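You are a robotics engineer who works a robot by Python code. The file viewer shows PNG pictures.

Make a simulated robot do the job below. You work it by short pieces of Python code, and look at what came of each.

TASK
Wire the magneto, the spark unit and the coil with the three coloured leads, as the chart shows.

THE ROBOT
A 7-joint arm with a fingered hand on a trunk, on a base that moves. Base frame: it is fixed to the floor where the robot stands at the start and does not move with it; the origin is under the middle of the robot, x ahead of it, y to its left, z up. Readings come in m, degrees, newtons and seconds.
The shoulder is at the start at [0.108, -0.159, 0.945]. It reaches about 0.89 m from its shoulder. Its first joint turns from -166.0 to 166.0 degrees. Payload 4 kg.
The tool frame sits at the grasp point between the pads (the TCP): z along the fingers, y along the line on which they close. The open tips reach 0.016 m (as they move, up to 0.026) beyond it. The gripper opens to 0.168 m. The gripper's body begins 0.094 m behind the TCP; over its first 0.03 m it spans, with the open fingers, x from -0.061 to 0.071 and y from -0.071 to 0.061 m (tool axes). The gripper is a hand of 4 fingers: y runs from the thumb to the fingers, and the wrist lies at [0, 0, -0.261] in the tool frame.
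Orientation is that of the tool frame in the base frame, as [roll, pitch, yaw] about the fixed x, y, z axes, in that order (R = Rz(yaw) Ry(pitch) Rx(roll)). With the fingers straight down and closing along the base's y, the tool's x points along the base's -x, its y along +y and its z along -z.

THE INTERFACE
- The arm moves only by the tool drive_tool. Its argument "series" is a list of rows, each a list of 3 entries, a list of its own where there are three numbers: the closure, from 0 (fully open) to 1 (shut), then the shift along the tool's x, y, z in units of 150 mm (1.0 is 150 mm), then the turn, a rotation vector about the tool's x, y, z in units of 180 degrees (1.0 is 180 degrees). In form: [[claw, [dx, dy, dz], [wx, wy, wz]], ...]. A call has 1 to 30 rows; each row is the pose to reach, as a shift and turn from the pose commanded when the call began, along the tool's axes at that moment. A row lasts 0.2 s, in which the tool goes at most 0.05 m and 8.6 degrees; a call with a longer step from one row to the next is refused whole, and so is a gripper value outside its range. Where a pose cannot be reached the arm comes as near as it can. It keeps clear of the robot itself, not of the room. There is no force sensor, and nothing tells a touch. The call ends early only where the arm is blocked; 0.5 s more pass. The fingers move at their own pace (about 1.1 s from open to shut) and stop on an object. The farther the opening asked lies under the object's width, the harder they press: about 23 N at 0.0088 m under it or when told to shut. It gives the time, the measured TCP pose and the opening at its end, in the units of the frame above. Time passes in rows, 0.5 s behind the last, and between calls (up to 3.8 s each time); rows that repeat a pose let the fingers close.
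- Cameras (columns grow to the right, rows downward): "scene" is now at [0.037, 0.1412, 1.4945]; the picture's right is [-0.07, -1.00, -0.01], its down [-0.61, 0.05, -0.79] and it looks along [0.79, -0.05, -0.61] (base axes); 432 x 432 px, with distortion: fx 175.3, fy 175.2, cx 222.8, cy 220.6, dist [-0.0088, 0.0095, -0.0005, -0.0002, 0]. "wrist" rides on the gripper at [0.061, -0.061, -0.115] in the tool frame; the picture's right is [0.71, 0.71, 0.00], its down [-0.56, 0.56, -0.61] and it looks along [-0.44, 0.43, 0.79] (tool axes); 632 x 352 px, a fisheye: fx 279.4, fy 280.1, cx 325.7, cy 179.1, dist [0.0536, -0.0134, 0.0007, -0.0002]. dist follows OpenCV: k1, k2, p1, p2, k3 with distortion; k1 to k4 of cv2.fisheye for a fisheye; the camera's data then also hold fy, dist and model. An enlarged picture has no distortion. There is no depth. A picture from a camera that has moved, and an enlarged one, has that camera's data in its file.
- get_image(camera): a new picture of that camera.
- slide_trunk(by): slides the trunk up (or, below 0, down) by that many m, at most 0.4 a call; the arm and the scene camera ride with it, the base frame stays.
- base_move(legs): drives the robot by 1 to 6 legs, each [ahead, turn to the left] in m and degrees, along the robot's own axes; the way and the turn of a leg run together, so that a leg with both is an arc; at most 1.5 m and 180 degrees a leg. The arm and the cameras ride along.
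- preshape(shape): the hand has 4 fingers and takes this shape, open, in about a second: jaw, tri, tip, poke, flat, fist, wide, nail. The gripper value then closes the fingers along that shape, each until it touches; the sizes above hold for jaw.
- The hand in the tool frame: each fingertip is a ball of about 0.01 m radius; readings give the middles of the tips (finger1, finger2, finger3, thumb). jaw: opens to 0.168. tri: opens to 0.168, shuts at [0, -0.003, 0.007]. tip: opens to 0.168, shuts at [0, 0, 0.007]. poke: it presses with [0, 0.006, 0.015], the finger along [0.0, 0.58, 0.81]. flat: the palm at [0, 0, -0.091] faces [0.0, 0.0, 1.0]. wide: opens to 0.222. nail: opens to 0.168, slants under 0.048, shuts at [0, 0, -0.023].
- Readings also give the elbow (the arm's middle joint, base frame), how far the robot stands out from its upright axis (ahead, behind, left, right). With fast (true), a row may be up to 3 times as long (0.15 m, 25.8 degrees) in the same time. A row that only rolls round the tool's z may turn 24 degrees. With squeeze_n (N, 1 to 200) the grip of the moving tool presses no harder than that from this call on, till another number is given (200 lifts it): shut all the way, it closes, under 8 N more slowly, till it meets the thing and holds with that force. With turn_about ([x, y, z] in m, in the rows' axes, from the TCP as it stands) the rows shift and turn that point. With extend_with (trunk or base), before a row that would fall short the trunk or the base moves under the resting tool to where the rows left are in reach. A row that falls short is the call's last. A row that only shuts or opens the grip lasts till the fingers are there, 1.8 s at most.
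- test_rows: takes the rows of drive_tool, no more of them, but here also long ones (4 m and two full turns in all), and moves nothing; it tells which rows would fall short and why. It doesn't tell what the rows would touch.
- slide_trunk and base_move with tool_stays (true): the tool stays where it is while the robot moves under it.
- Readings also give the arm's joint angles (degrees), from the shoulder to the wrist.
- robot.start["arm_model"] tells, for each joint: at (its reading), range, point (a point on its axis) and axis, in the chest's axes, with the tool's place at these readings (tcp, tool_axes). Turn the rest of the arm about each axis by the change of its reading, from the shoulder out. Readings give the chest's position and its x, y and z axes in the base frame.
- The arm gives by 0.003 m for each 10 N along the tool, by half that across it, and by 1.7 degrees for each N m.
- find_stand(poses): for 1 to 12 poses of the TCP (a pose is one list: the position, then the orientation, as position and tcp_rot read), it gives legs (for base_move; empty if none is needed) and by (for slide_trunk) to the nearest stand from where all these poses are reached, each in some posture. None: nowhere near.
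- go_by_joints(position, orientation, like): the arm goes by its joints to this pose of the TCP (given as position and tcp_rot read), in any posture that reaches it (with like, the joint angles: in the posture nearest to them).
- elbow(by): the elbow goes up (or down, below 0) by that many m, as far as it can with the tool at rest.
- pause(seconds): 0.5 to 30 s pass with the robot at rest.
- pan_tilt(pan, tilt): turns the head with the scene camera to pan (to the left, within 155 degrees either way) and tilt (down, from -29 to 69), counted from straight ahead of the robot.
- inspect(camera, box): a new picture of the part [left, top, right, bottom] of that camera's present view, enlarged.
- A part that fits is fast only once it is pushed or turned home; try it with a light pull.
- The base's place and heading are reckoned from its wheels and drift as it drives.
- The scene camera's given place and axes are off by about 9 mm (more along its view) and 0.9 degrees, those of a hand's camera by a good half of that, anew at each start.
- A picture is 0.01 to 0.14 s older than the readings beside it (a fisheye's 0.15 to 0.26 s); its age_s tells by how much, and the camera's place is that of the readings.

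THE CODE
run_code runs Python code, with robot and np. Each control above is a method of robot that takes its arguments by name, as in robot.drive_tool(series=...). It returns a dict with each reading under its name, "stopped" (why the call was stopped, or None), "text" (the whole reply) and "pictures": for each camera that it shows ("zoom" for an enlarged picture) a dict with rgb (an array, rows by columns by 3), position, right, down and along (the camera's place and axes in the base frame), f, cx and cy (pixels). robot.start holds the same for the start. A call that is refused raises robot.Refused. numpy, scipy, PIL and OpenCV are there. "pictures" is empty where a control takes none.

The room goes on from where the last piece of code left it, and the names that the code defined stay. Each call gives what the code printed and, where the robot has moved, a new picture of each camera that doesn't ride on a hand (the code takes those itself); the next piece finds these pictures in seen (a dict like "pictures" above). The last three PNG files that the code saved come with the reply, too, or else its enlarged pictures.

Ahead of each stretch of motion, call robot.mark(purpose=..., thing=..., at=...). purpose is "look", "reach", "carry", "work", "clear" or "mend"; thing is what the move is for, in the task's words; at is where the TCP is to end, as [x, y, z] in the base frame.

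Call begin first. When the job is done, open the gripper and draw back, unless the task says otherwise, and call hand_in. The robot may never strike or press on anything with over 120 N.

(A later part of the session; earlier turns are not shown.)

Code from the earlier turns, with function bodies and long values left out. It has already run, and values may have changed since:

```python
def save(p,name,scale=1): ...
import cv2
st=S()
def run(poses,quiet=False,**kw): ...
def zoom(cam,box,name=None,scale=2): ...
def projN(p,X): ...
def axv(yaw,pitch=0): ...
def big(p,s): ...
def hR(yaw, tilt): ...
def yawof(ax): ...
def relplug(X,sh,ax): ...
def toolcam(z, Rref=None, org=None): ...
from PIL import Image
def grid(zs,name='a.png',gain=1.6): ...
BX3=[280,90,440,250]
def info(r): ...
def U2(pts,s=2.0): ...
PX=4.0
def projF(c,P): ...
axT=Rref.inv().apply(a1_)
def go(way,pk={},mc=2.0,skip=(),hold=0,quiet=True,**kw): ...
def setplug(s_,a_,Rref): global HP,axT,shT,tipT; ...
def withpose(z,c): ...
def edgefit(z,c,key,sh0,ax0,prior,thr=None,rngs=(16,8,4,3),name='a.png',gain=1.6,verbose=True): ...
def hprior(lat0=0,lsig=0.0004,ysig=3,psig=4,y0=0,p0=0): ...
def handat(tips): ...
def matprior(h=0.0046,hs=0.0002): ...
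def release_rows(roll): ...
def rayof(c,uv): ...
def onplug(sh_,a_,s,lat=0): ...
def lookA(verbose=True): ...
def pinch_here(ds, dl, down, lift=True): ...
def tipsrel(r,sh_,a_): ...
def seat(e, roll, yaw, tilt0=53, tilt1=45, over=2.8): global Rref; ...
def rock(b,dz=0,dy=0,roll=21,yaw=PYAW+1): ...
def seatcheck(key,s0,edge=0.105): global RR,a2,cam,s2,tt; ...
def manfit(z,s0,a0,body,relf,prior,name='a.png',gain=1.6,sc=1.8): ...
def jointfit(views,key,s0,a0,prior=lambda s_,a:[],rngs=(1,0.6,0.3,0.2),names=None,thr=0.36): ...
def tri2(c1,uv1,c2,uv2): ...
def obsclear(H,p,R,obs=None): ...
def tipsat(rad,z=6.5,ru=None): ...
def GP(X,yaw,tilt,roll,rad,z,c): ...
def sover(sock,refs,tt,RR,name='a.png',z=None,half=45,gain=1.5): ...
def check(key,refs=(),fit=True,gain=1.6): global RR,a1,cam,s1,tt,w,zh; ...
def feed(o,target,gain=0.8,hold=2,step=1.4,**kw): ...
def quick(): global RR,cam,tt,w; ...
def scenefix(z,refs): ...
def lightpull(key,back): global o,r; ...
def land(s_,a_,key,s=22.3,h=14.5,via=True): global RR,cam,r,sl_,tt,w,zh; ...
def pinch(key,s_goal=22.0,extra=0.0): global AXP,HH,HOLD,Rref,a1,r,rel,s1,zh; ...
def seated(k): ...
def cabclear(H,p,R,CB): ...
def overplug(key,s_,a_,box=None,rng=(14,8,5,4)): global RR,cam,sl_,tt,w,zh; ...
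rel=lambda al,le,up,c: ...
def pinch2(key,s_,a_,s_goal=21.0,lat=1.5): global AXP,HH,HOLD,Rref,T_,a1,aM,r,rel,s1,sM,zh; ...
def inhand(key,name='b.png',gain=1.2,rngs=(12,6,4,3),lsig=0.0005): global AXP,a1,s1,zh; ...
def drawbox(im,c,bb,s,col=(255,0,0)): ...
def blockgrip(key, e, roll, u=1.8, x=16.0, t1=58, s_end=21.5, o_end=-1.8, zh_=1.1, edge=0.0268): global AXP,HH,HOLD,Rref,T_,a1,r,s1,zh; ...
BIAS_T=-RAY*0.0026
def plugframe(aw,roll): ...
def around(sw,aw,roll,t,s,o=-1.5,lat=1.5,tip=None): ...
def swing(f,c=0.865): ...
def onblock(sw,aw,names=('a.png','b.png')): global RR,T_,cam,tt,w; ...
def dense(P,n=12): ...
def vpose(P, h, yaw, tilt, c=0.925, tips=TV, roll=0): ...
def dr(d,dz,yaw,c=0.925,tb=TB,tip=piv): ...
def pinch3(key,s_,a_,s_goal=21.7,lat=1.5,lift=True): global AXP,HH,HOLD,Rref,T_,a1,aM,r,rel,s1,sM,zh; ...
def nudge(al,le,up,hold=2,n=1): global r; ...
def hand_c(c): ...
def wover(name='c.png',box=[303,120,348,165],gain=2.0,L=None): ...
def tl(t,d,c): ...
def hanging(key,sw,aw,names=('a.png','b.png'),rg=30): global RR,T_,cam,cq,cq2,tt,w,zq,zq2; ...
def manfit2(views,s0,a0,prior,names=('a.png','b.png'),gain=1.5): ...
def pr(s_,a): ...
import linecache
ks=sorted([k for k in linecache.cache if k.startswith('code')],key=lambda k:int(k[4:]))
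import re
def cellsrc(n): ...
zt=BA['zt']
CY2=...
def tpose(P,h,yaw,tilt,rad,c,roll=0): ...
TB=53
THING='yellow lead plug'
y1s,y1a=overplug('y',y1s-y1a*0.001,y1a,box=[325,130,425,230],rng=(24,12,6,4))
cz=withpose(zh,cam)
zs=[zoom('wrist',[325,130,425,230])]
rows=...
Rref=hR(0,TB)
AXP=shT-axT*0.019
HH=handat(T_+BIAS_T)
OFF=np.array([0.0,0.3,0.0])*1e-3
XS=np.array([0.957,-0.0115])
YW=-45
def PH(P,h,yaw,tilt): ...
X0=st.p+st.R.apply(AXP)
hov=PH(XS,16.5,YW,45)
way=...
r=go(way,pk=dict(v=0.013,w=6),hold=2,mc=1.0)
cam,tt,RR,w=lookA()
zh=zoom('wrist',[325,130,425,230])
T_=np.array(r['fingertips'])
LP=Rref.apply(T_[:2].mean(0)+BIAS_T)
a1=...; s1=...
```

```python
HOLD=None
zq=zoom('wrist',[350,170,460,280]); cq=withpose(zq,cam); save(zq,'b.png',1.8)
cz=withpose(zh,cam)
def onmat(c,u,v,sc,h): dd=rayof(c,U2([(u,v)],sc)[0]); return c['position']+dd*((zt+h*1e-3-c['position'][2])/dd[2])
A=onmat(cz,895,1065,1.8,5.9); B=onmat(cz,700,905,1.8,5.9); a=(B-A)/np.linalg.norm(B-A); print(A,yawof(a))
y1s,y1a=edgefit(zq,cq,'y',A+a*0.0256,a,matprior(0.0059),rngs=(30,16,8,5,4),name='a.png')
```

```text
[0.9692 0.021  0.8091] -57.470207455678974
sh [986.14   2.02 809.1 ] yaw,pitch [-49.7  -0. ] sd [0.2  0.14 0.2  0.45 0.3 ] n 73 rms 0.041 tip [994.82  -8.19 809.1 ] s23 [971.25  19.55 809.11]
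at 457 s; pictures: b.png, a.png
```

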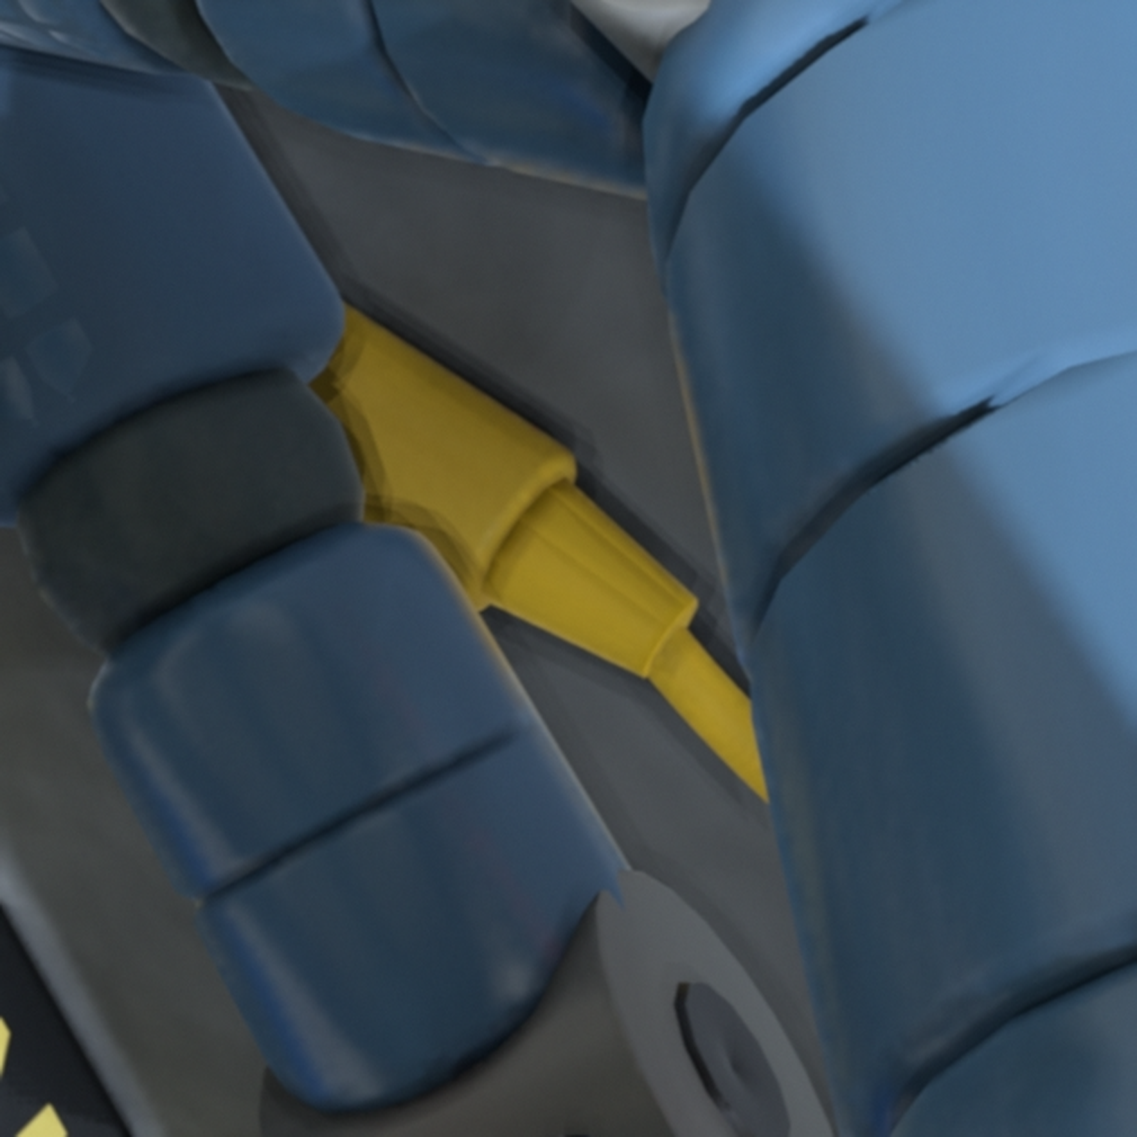

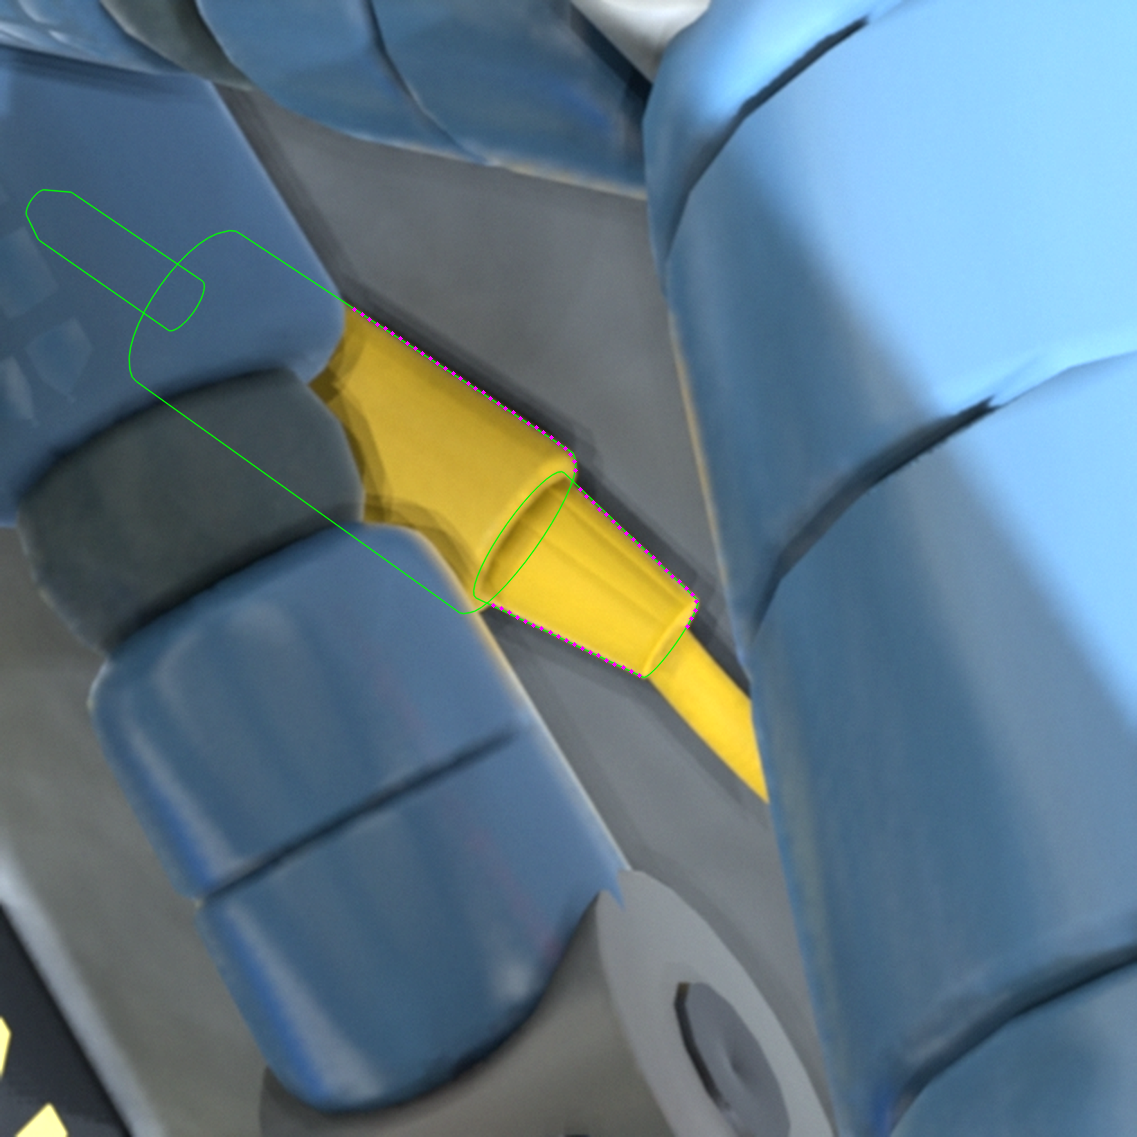

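```python
YW=yawof(y1a); TB=54; OFF=np.array([0.3,-0.4,0.3])*1e-3
hov=tpose(onplug(y1s,y1a,22),15,YW,TB,23.4,0.832); Xm=st.p+st.R.apply(np.array(r['fingertips'])[:2].mean(0)+BIAS_T)
way=[tpose(Xm[:2]+[0.001,0.006],26,-46,48,19,0.87),tpose(onplug(y1s,y1a,18,-3),26,-49,53,23,0.832),hov]
robot.mark(purpose='mend',thing=THING,at=list(hov[0]))
r=go(way,pk=dict(v=0.011,w=6),hold=2,mc=1.0,squeeze_n=200)
y1s,y1a=overplug('y',y1s,y1a)
def drawcab(im,c,CB,sc,fish=False):
    Q=np.vstack([np.linspace(CB[i],CB[i+1],4) for i in range(len(CB)-1)]); uv=((projF(c,Q) if fish else projN(c,Q))+.5)*sc-.5
    for u,v in uv:
        if abs(u)<5000 and abs(v)<5000: cv2.circle(im,(int(u),int(v)),2,(255,0,255),-1)
zq=zoom('wrist',[300,20,530,250]); cq=withpose(zq,cam); im=np.clip(big(zq,2)*1.4,0,255).astype(np.uint8); drawcab(im,cq,CY2,2); Image.fromarray(im).save('c.png')
```

```text
rows 7 clearance (np.float64(1.8), 'table', 6)
459.0 err [0.7 0.6 0. ] rot [0.2 0.1 0.1] w 0.0276 h [13.7 12.8 40.  38.5] [[22.7, -0.4, 6.9], [0.5, 23.9, 6.5], [-23.2, -0.6, 6.9], [0.3, -22.4, 7.8]]
n 47 rings 4 y -0.139 0.117 shift [-0.4   0.05  0.54] sd [0.17 0.3  0.38] rot [ 0.15 -0.1  -0.18] rms 0.84
true-cmd [ 1.72  0.36 -0.39] [ 0.36  0.06 -0.09]
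sh [986.34   2.7  809.15] yaw,pitch [-49.4   0. ] sd [0.29 0.11 0.18 0.33 0.28] n 53 rms 0.061 tip [995.06  -7.47 809.16] s23 [971.35  20.15 809.14]
mid (s,left,up) [19.6  2.8  6.9] ball h [np.float64(13.2), np.float64(12.4)] hand yaw -50.0 {'table': np.float64(2.2)}
at 459 s; pictures: scene, a.png, b.png, c.png
```

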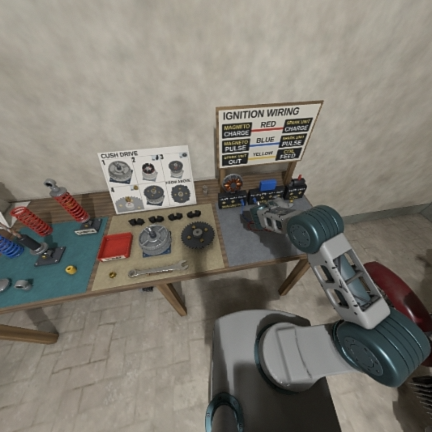

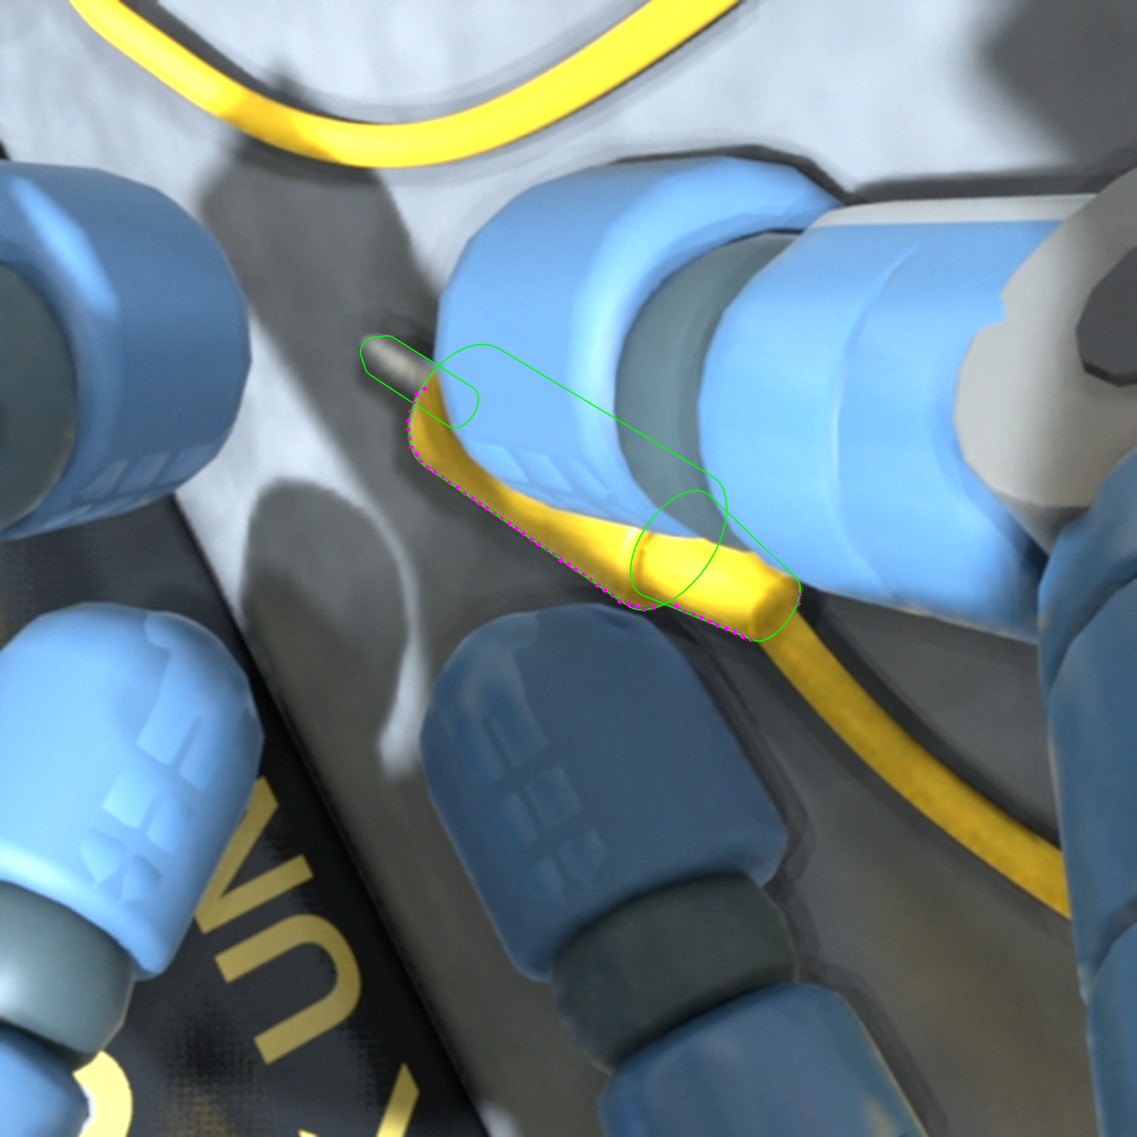

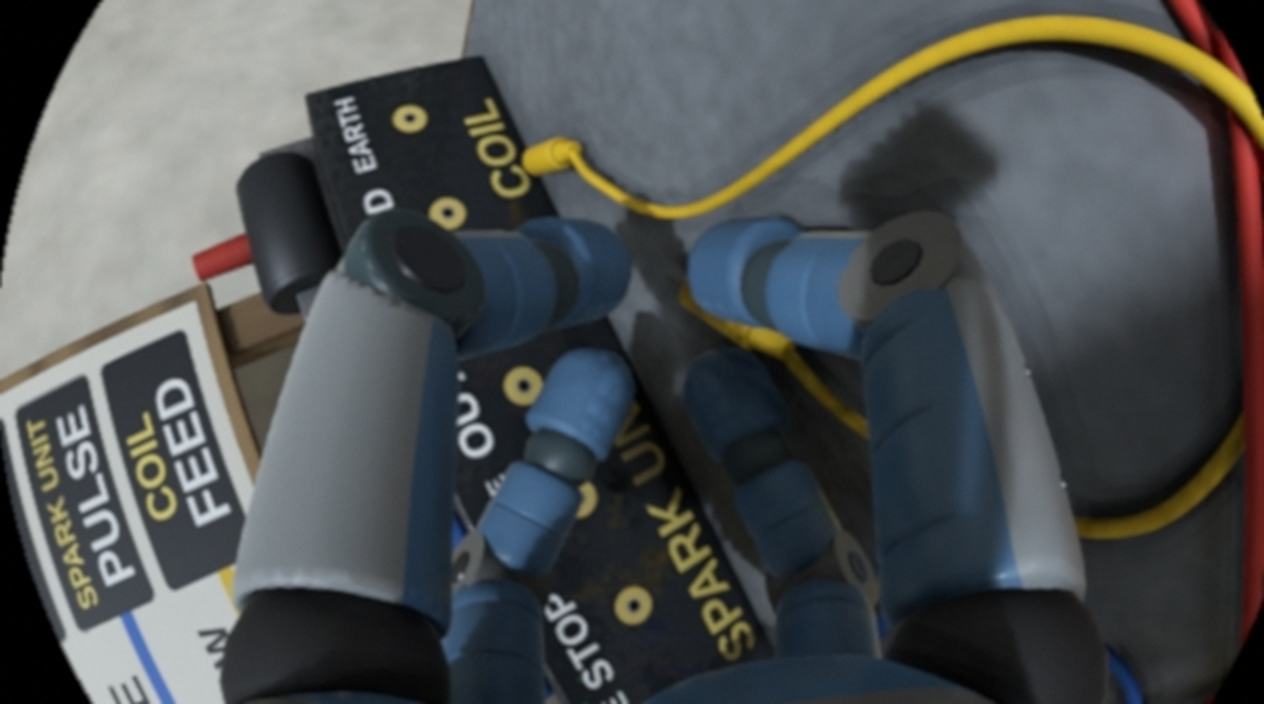

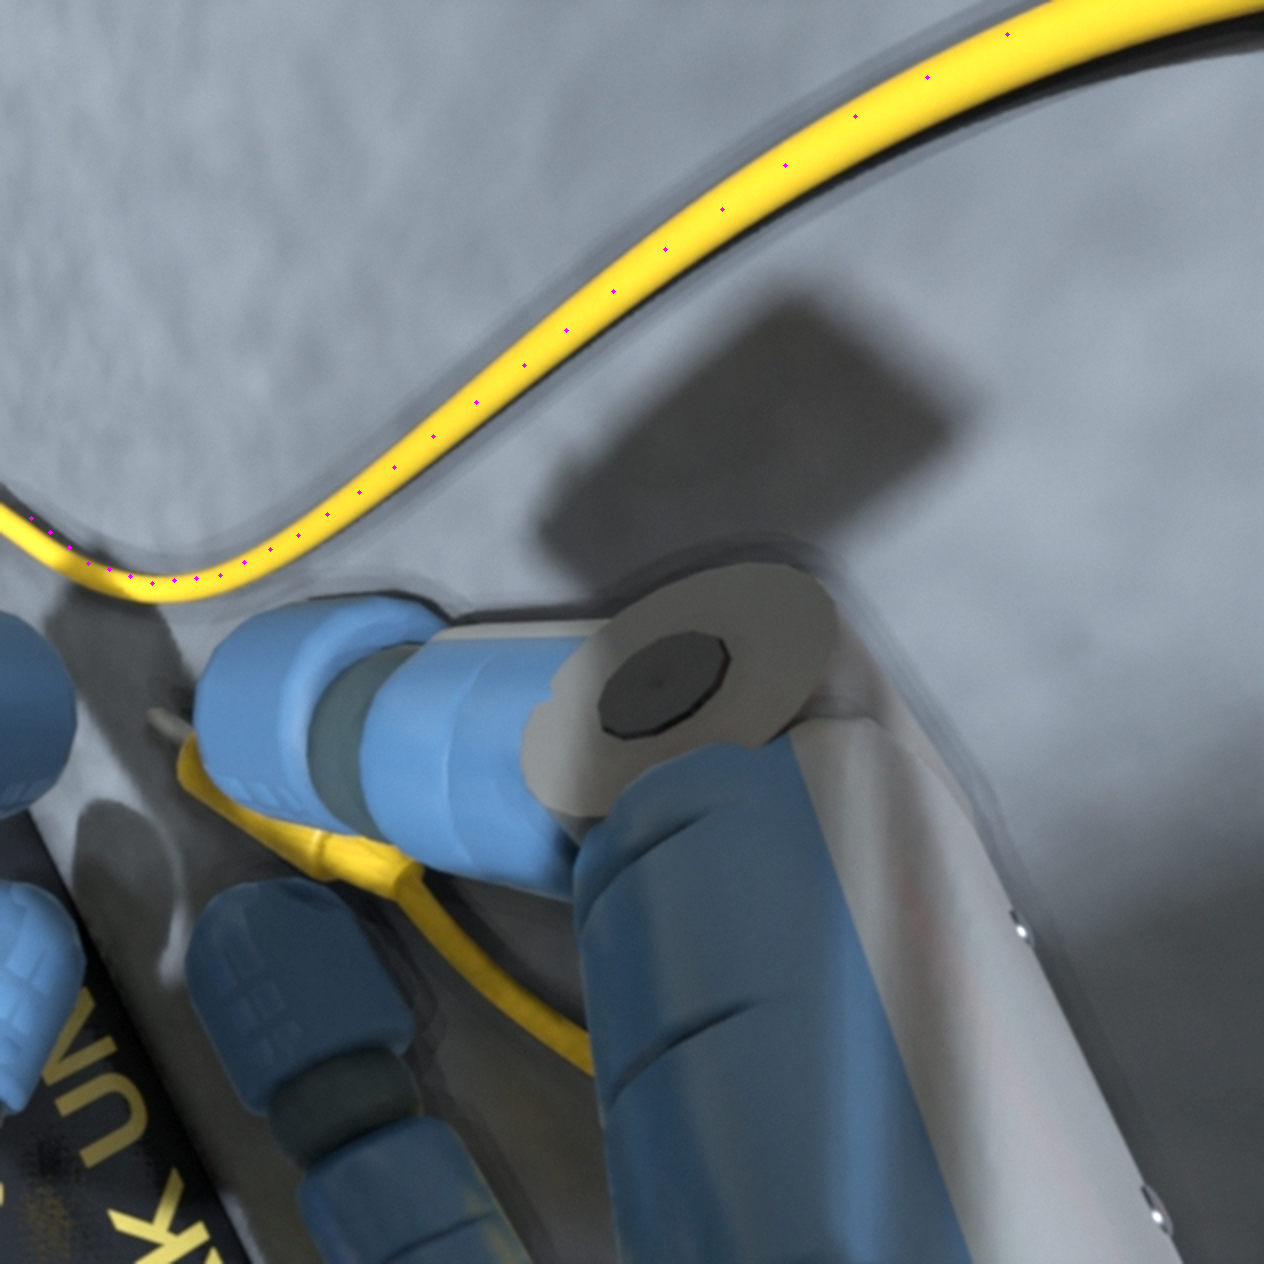

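```python
def pinchrest(key,s_,a_,XS,yawS,s_p=20.0,tS=48,mid=()):
    global r,OFF
    e=tt-st.p; OFF=np.array([e[0],e[1],0.0003]); Y=yawof(a_); P=lambda s:onplug(s_,a_,s)
    r=run([tpose(P(s_p+1.5),h,Y,TB,23.3,c) for h,c in ((13,0.832),(10.5,0.835),(8.8,0.838),(8.5,0.838))],quiet=True,squeeze_n=200); info(r)
    r=run([tpose(P(s_p+0.6),8.5,Y,TB,20,0.886),tpose(P(s_p),8.3,Y,TB,18.3,0.886)],quiet=True,squeeze_n=4); info(r); z0=zoom('wrist',BX3)
    XS=np.r_[XS[:2],0]; X0=np.r_[P(s_p)[:2],0]; OFF=np.array([e[0]*0.6,0.0004,0.0])
    tp=lambda f,h:tpose(X0+(XS-X0)*f,h,Y+(yawS-Y)*f,TB+(tS-TB)*f,18.3,0.886)
    robot.mark(purpose='carry',thing=THING+', onto the lying cable to grip it at its middle',at=list(tp(1,13.4)[0]))
    n=max(3,int(np.ceil(max(np.linalg.norm(XS-X0)/0.011,abs(yawS-Y)/6)))); fs=np.linspace(0.1,0.97,n+1)[1:]
    rows=[tp(0,10.5),tp(0,14),tp(0.1,18.5)]+[tp(f,20.5) for f in fs[:-1]]+[tp(0.97,19),tp(1,16),tp(1,13.6),tp(1,13.2)]
    r=run(rows,quiet=True); info(r); z1=zoom('wrist',BX3)
    aS=axv(yawS,0); q=lambda s,h,rad,c:tpose(XS-aS*s*1e-3,h,yawS,tS,rad,c)
    r=run([q(0.3,13.4,21,0.84),q(1,12.2,23,0.838),q(1.3,10.5,23,0.838),q(1.3,10.2,23,0.838)],quiet=True,squeeze_n=200); info(r)
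    return z0,z1
XS=np.array([0.9648,-0.0136]); YS=-50
z0,z1=pinchrest('y',y1s,y1a,XS,YS); grid([z0,z1],'c.png')
def onrest(key,XS,YS,g=None):
    global cam,tt,RR,w,zh,T_
    cam,tt,RR,w=lookA(); zh=zoom('wrist',BX3); T_=np.array(r['fingertips']); a=axv(YS,-9); s0=np.r_[XS[:2],zt+0.0094]+a*0.020
    if g is not None: s0,a=g
    def pr(s_,a): return [(s_[2]-zt-0.0059)/0.0005,(np.degrees(np.arcsin(a[2]))+8)/4]
    s_,a=edgefit(zh,withpose(zh,cam),key,s0,a,pr,rngs=(30,16,8,5,4),name='a.png',gain=1.2); F=plugframe(a,0)
    print('h sh',round((s_[2]-zt)*1e3,1),'balls (along,left,up)',[(F.inv().apply(tt+RR.apply(t+BIAS_T)-s_)*1e3).round(1) for t in T_[:2]],'h',[round(((tt+RR.apply(t+BIAS_T))[2]-zt)*1e3,1) for t in T_[:2]]); return s_,a
try: sw,aw=onrest('y',XS,YS)
except Exception as e: print('no fit',e); save(zh,'a.png',1.8)
save(w,'b.png',2)
```

```text
459.9 err [ 1.1 -1.5  2.2] rot [ 0.2 -0.1 -0.3] w 0.0281 h [ 9.6  9.3 35.7 34.1] [[22.8, 0.0, 5.9], [-0.1, 22.9, 6.5], [-23.2, -0.6, 6.9], [0.3, -22.4, 7.8]]
460.8 err [ 0.8 -0.6  1.7] rot [ 0.2 -0.1 -0.2] w 0.0257 h [ 9.3  9.3 29.4 29.6] [[17.7, 0.0, 5.2], [-0.2, 18.2, 5.0], [-15.8, -0.2, 3.8], [0.1, -17.8, 5.1]]
462.9 err [-0.5 -1.   0.3] rot [ 0.   0.1 -0.2] w 0.0244 h [13.1 13.1 31.  31.8] [[17.7, 0.0, 5.2], [-0.2, 18.2, 5.0], [-14.5, 0.0, 3.7], [0.1, -17.8, 5.1]]
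463.8 err [-0.1 -0.7  1.3] rot [-0.1 -0.1 -0.2] w 0.026 h [10.5 10.  34.1 33.4] [[23.1, -0.5, 5.8], [-0.6, 22.9, 6.9], [-22.7, -0.4, 6.6], [0.3, -22.8, 7.2]]
no fit 'int' object is not subscriptable
at 464 s; pictures: scene, c.png, a.png, b.png
```

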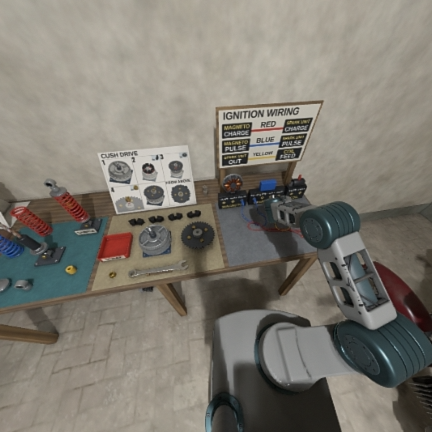

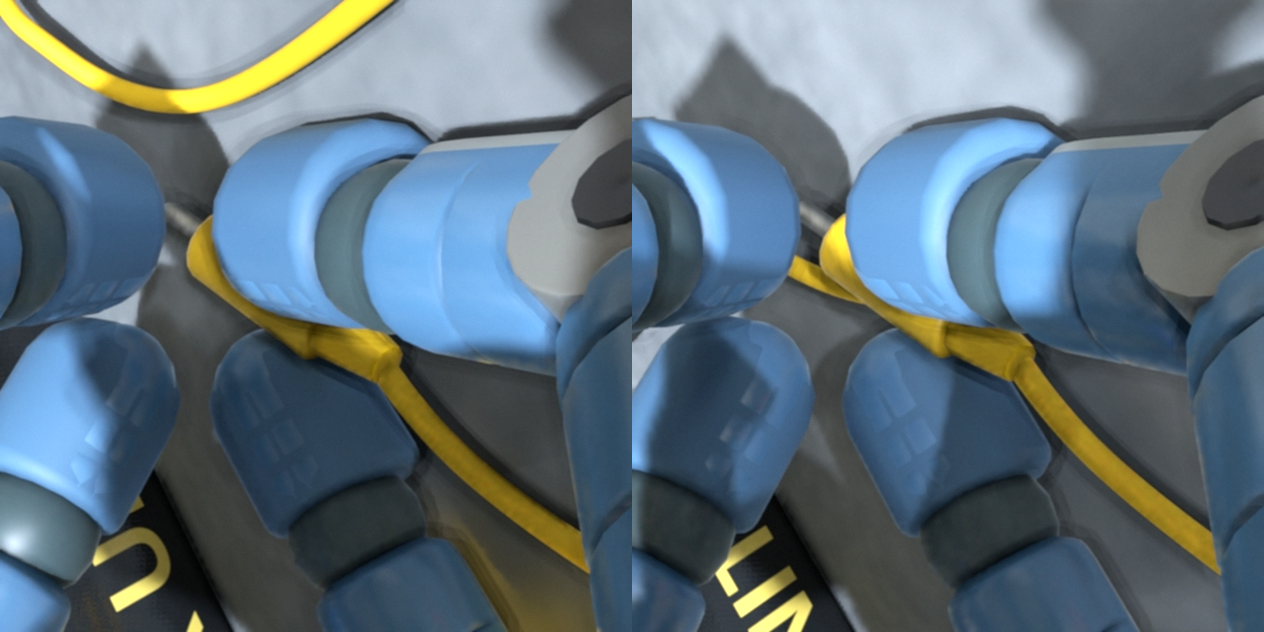

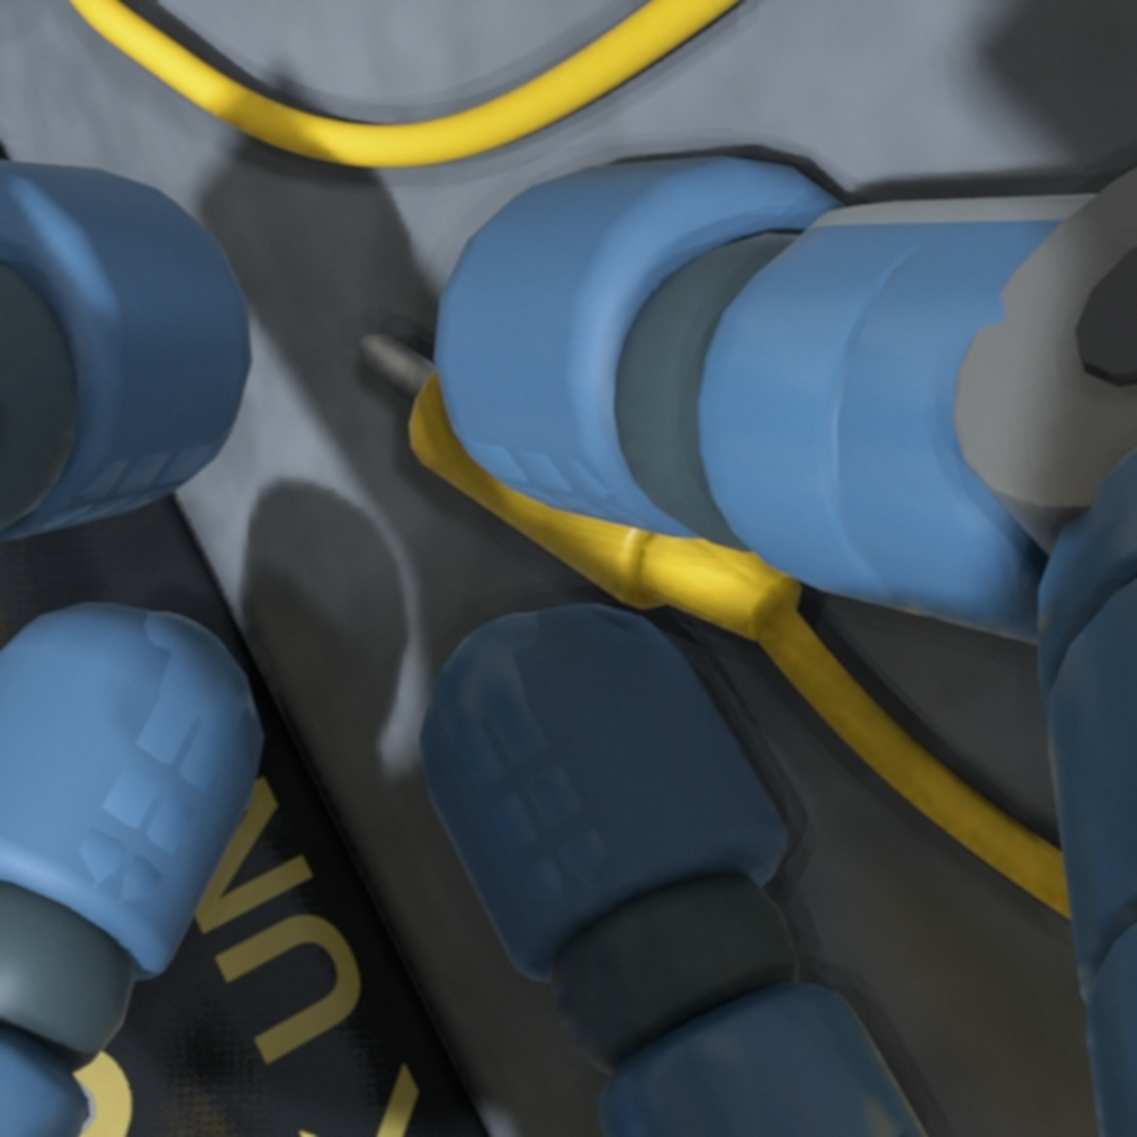

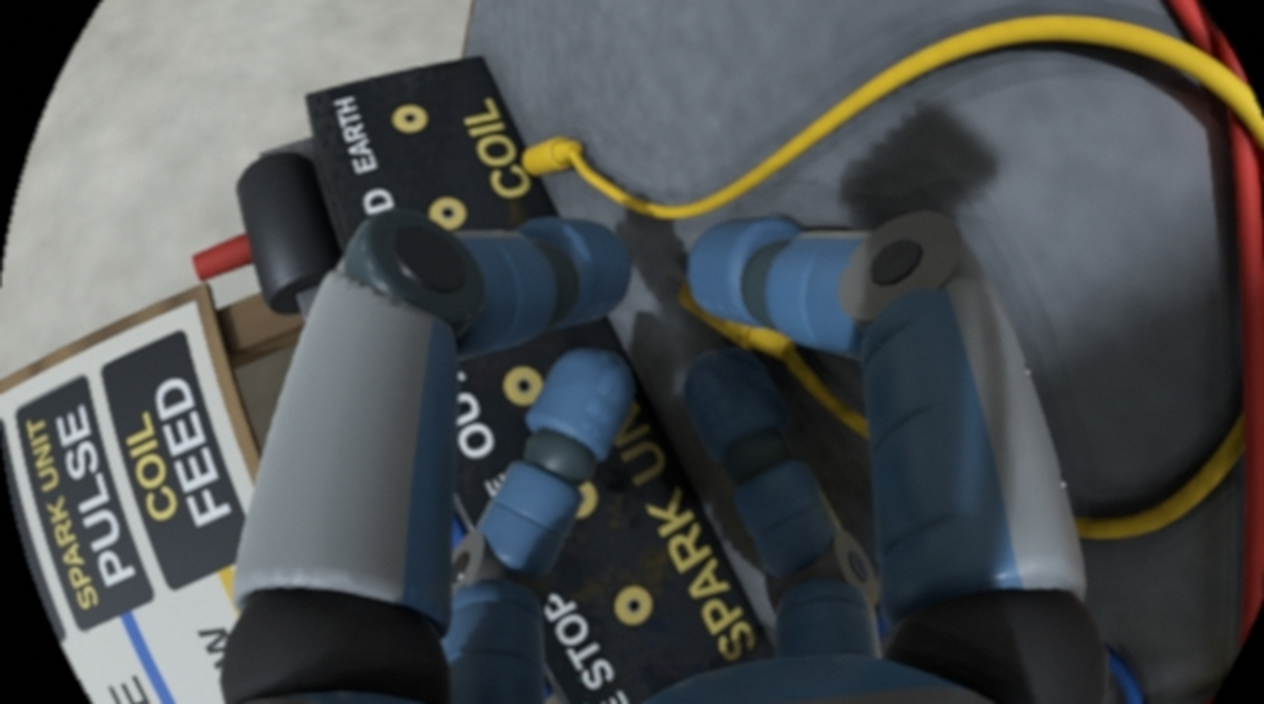

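```python
import traceback
try: lookA()
except Exception: traceback.print_exc()
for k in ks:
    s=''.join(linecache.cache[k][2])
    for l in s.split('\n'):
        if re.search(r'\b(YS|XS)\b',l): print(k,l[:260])
```

```text
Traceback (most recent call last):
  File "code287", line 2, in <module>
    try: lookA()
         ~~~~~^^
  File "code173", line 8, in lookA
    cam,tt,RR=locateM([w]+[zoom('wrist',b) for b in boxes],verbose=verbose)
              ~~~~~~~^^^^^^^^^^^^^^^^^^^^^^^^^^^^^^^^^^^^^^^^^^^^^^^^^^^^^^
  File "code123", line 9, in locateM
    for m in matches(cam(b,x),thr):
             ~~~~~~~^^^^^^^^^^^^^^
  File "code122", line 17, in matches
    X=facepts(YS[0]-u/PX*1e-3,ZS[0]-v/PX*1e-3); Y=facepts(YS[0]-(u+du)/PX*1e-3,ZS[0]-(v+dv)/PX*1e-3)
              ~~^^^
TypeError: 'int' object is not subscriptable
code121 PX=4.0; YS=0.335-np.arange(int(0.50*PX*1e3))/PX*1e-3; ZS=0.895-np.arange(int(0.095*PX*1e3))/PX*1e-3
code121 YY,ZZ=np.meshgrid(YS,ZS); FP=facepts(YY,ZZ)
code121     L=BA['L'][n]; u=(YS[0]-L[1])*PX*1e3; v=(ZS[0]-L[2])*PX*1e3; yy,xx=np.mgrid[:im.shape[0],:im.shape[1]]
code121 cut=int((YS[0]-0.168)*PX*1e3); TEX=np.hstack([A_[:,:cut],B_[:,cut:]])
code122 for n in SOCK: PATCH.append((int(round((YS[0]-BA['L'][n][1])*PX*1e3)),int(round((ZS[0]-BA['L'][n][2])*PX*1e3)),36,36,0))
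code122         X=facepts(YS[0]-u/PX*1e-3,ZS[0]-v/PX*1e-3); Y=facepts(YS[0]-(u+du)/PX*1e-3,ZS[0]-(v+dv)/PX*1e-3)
at 464 s; pictures: 1243_zoom.png, 1244_zoom.png, 1245_zoom.png
```

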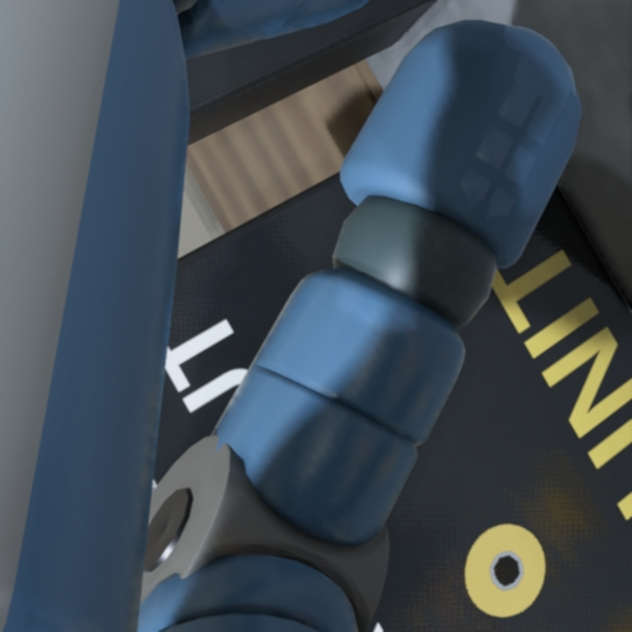

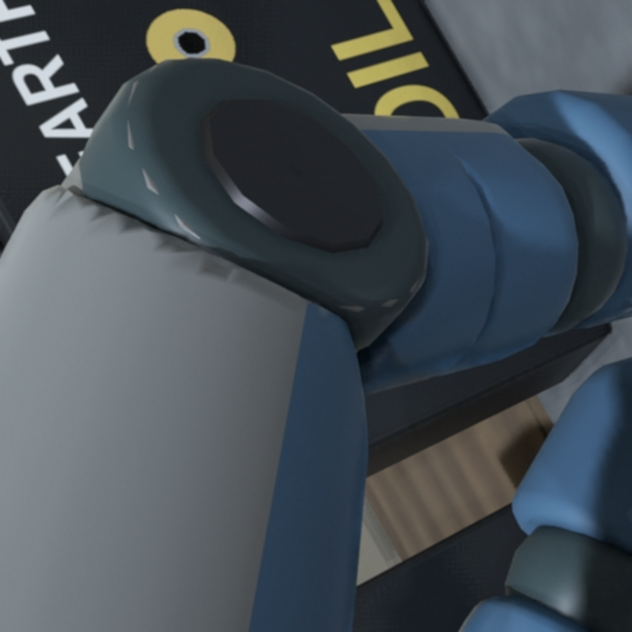

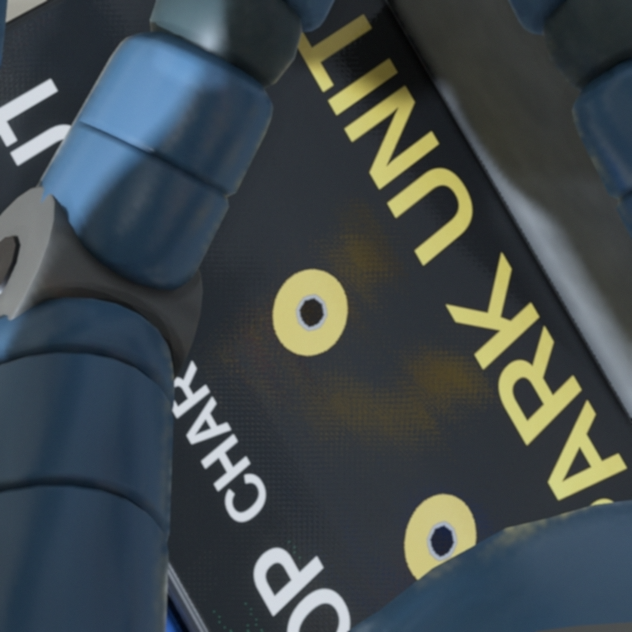

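```python
YS=0.335-np.arange(int(0.50*PX*1e3))/PX*1e-3; XREST=XS.copy(); YREST=-50
import types,dis
def gl(co):
    s={i.argval for i in dis.get_instructions(co) if i.opname=='LOAD_GLOBAL'}
    for c in co.co_consts:
        if isinstance(c,types.CodeType): s|=gl(c)
    return s
seen_=set(); todo=['lookA','edgefit','jointfit','check','seatfit','lightpull','go','run','allclear','overplug','zoomat','scenefit','at','Rfor','tpose','wover','obsclear','drawplug','onrest','vis','feed','nudge','hand_c','info']
while todo:
    n=todo.pop()
    if n in seen_ or n not in globals(): continue
    seen_.add(n); v=globals()[n]
    if isinstance(v,types.FunctionType) and v.__code__.co_filename.startswith(('code','<')): todo+=list(gl(v.__code__))
print(sorted(n for n in seen_ if not callable(globals()[n]) and not isinstance(globals()[n],types.ModuleType)))
sw,aw=onrest('y',XREST,YREST); save(w,'b.png',2)
```

```text
['BA', 'BIAS_T', 'BX3', 'FP', 'HB', 'HOLD', 'INS', 'LEFT', 'LET', 'M', 'OBS', 'OFF', 'PATCH', 'PL', 'PX', 'PYAW', 'RR', 'Rins', 'Rref', 'SCAM', 'SK', 'SOFF', 'T', 'TF', 'THING', 'T_', 'YS', 'ZS', '_HM', 'a1', 'axT', 'cam', 'r', 'robot', 's1', 'shT', 'sl_', 'st', 'tipT', 'tt', 'w', 'zh', 'zt']
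n 34 rings 2 y -0.139 0.1 shift [0.61 0.14 0.4 ] sd [0.19 0.38 0.42] rot [0.19 0.1  0.06] rms 0.67
true-cmd [ 1.15 -0.53  1.3 ] [ 0.17 -0.06 -0.13]
sh [978.82 -31.31 810.28] yaw,pitch [-60.4   2.9] sd [0.65 0.26 0.42 2.03 2.08] n 64 rms 0.108 tip [985.43 -42.95 810.96] s23 [967.47 -11.34 809.13]
h sh 7.1 balls (along,left,up) [array([-19.8, -20.5,   6.1]), array([-24.9,  12.5,   5.8])] h [np.float64(12.1), np.float64(11.7)]
at 464 s; pictures: a.png, b.png
```

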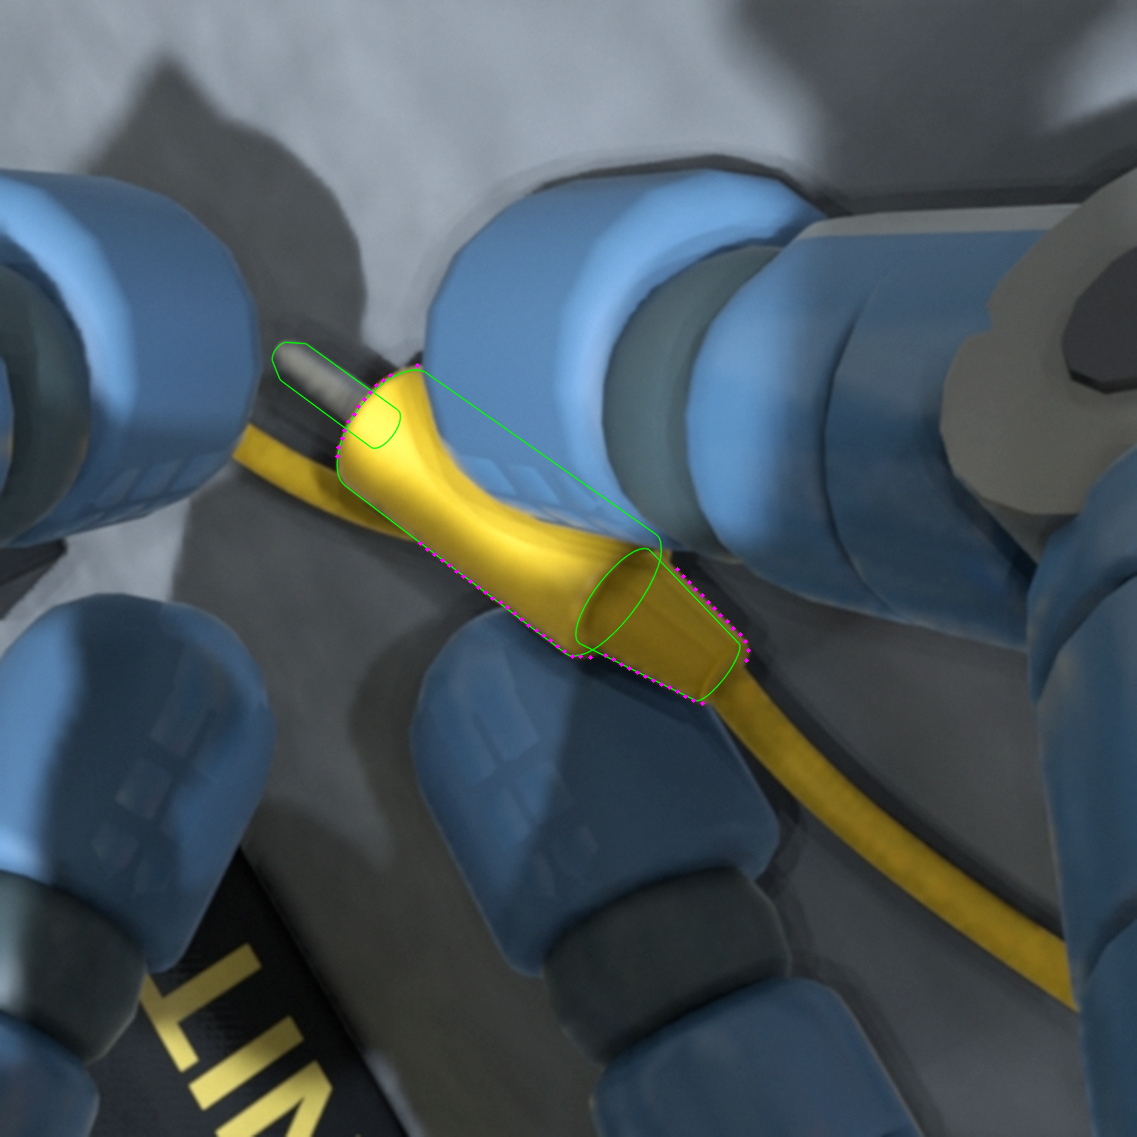

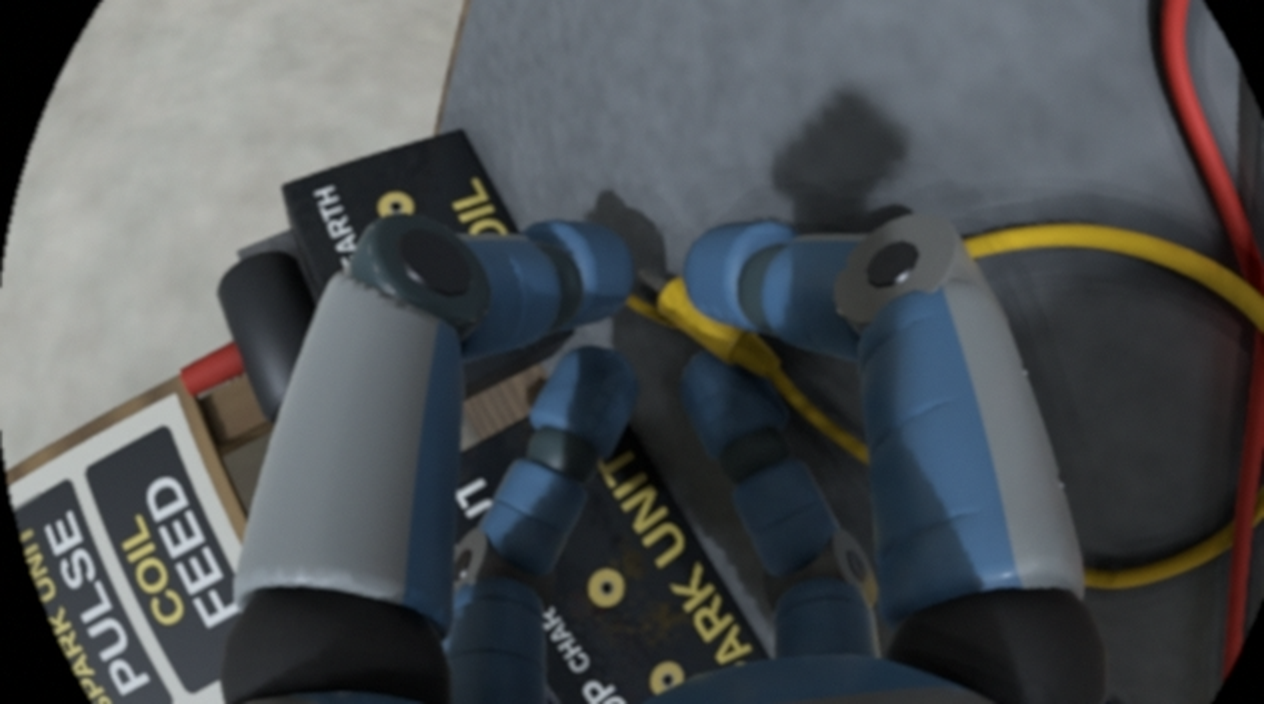

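```python
def onrest(key,X,Yw,look=True):
    global cam,tt,RR,w,zh,T_
    if look: cam,tt,RR,w=lookA(); zh=zoom('wrist',BX3); T_=np.array(r['fingertips'])
    a=axv(Yw,-3); Mid=tt+RR.apply(T_[:2].mean(0)+BIAS_T); s0=np.r_[Mid[:2],zt+0.0094]+a*0.0215; Lf=np.cross([0,0,1],axv(Yw,0))
    def pr(s_,a): return [(s_-a*0.021-Mid)@Lf/0.0008,(yawof(a)-Yw)/2.0,(np.degrees(np.arcsin(a[2]))+4)/6]
    s_,a=edgefit(zh,withpose(zh,cam),key,s0,a,pr,rngs=(30,16,8,5,4),name='a.png',gain=1.2); F_=plugframe(a,0)
    print('h sh',round((s_[2]-zt)*1e3,1),'h s21',round(((s_-a*0.021)[2]-zt)*1e3,1),'balls (along,left,up)',[(F_.inv().apply(tt+RR.apply(t+BIAS_T)-s_)*1e3).round(1) for t in T_[:2]],'h',[round(((tt+RR.apply(t+BIAS_T))[2]-zt)*1e3,1) for t in T_[:2]]); return s_,a
sw,aw=onrest('y',XREST,YREST,look=False)
```

```text
sh [974.38 -30.22 813.08] yaw,pitch [-55.8  -1.7] sd [0.48 0.15 0.28 0.86 0.95] n 65 rms 0.062 tip [981.91 -41.29 812.69] s23 [961.45 -11.21 813.75]
h sh 9.9 h s21 10.5 balls (along,left,up) [array([-18.4, -15.7,   1.7]), array([-20.7,  17.5,   1.2])] h [np.float64(12.1), np.float64(11.7)]
at 464 s; pictures: a.png
```

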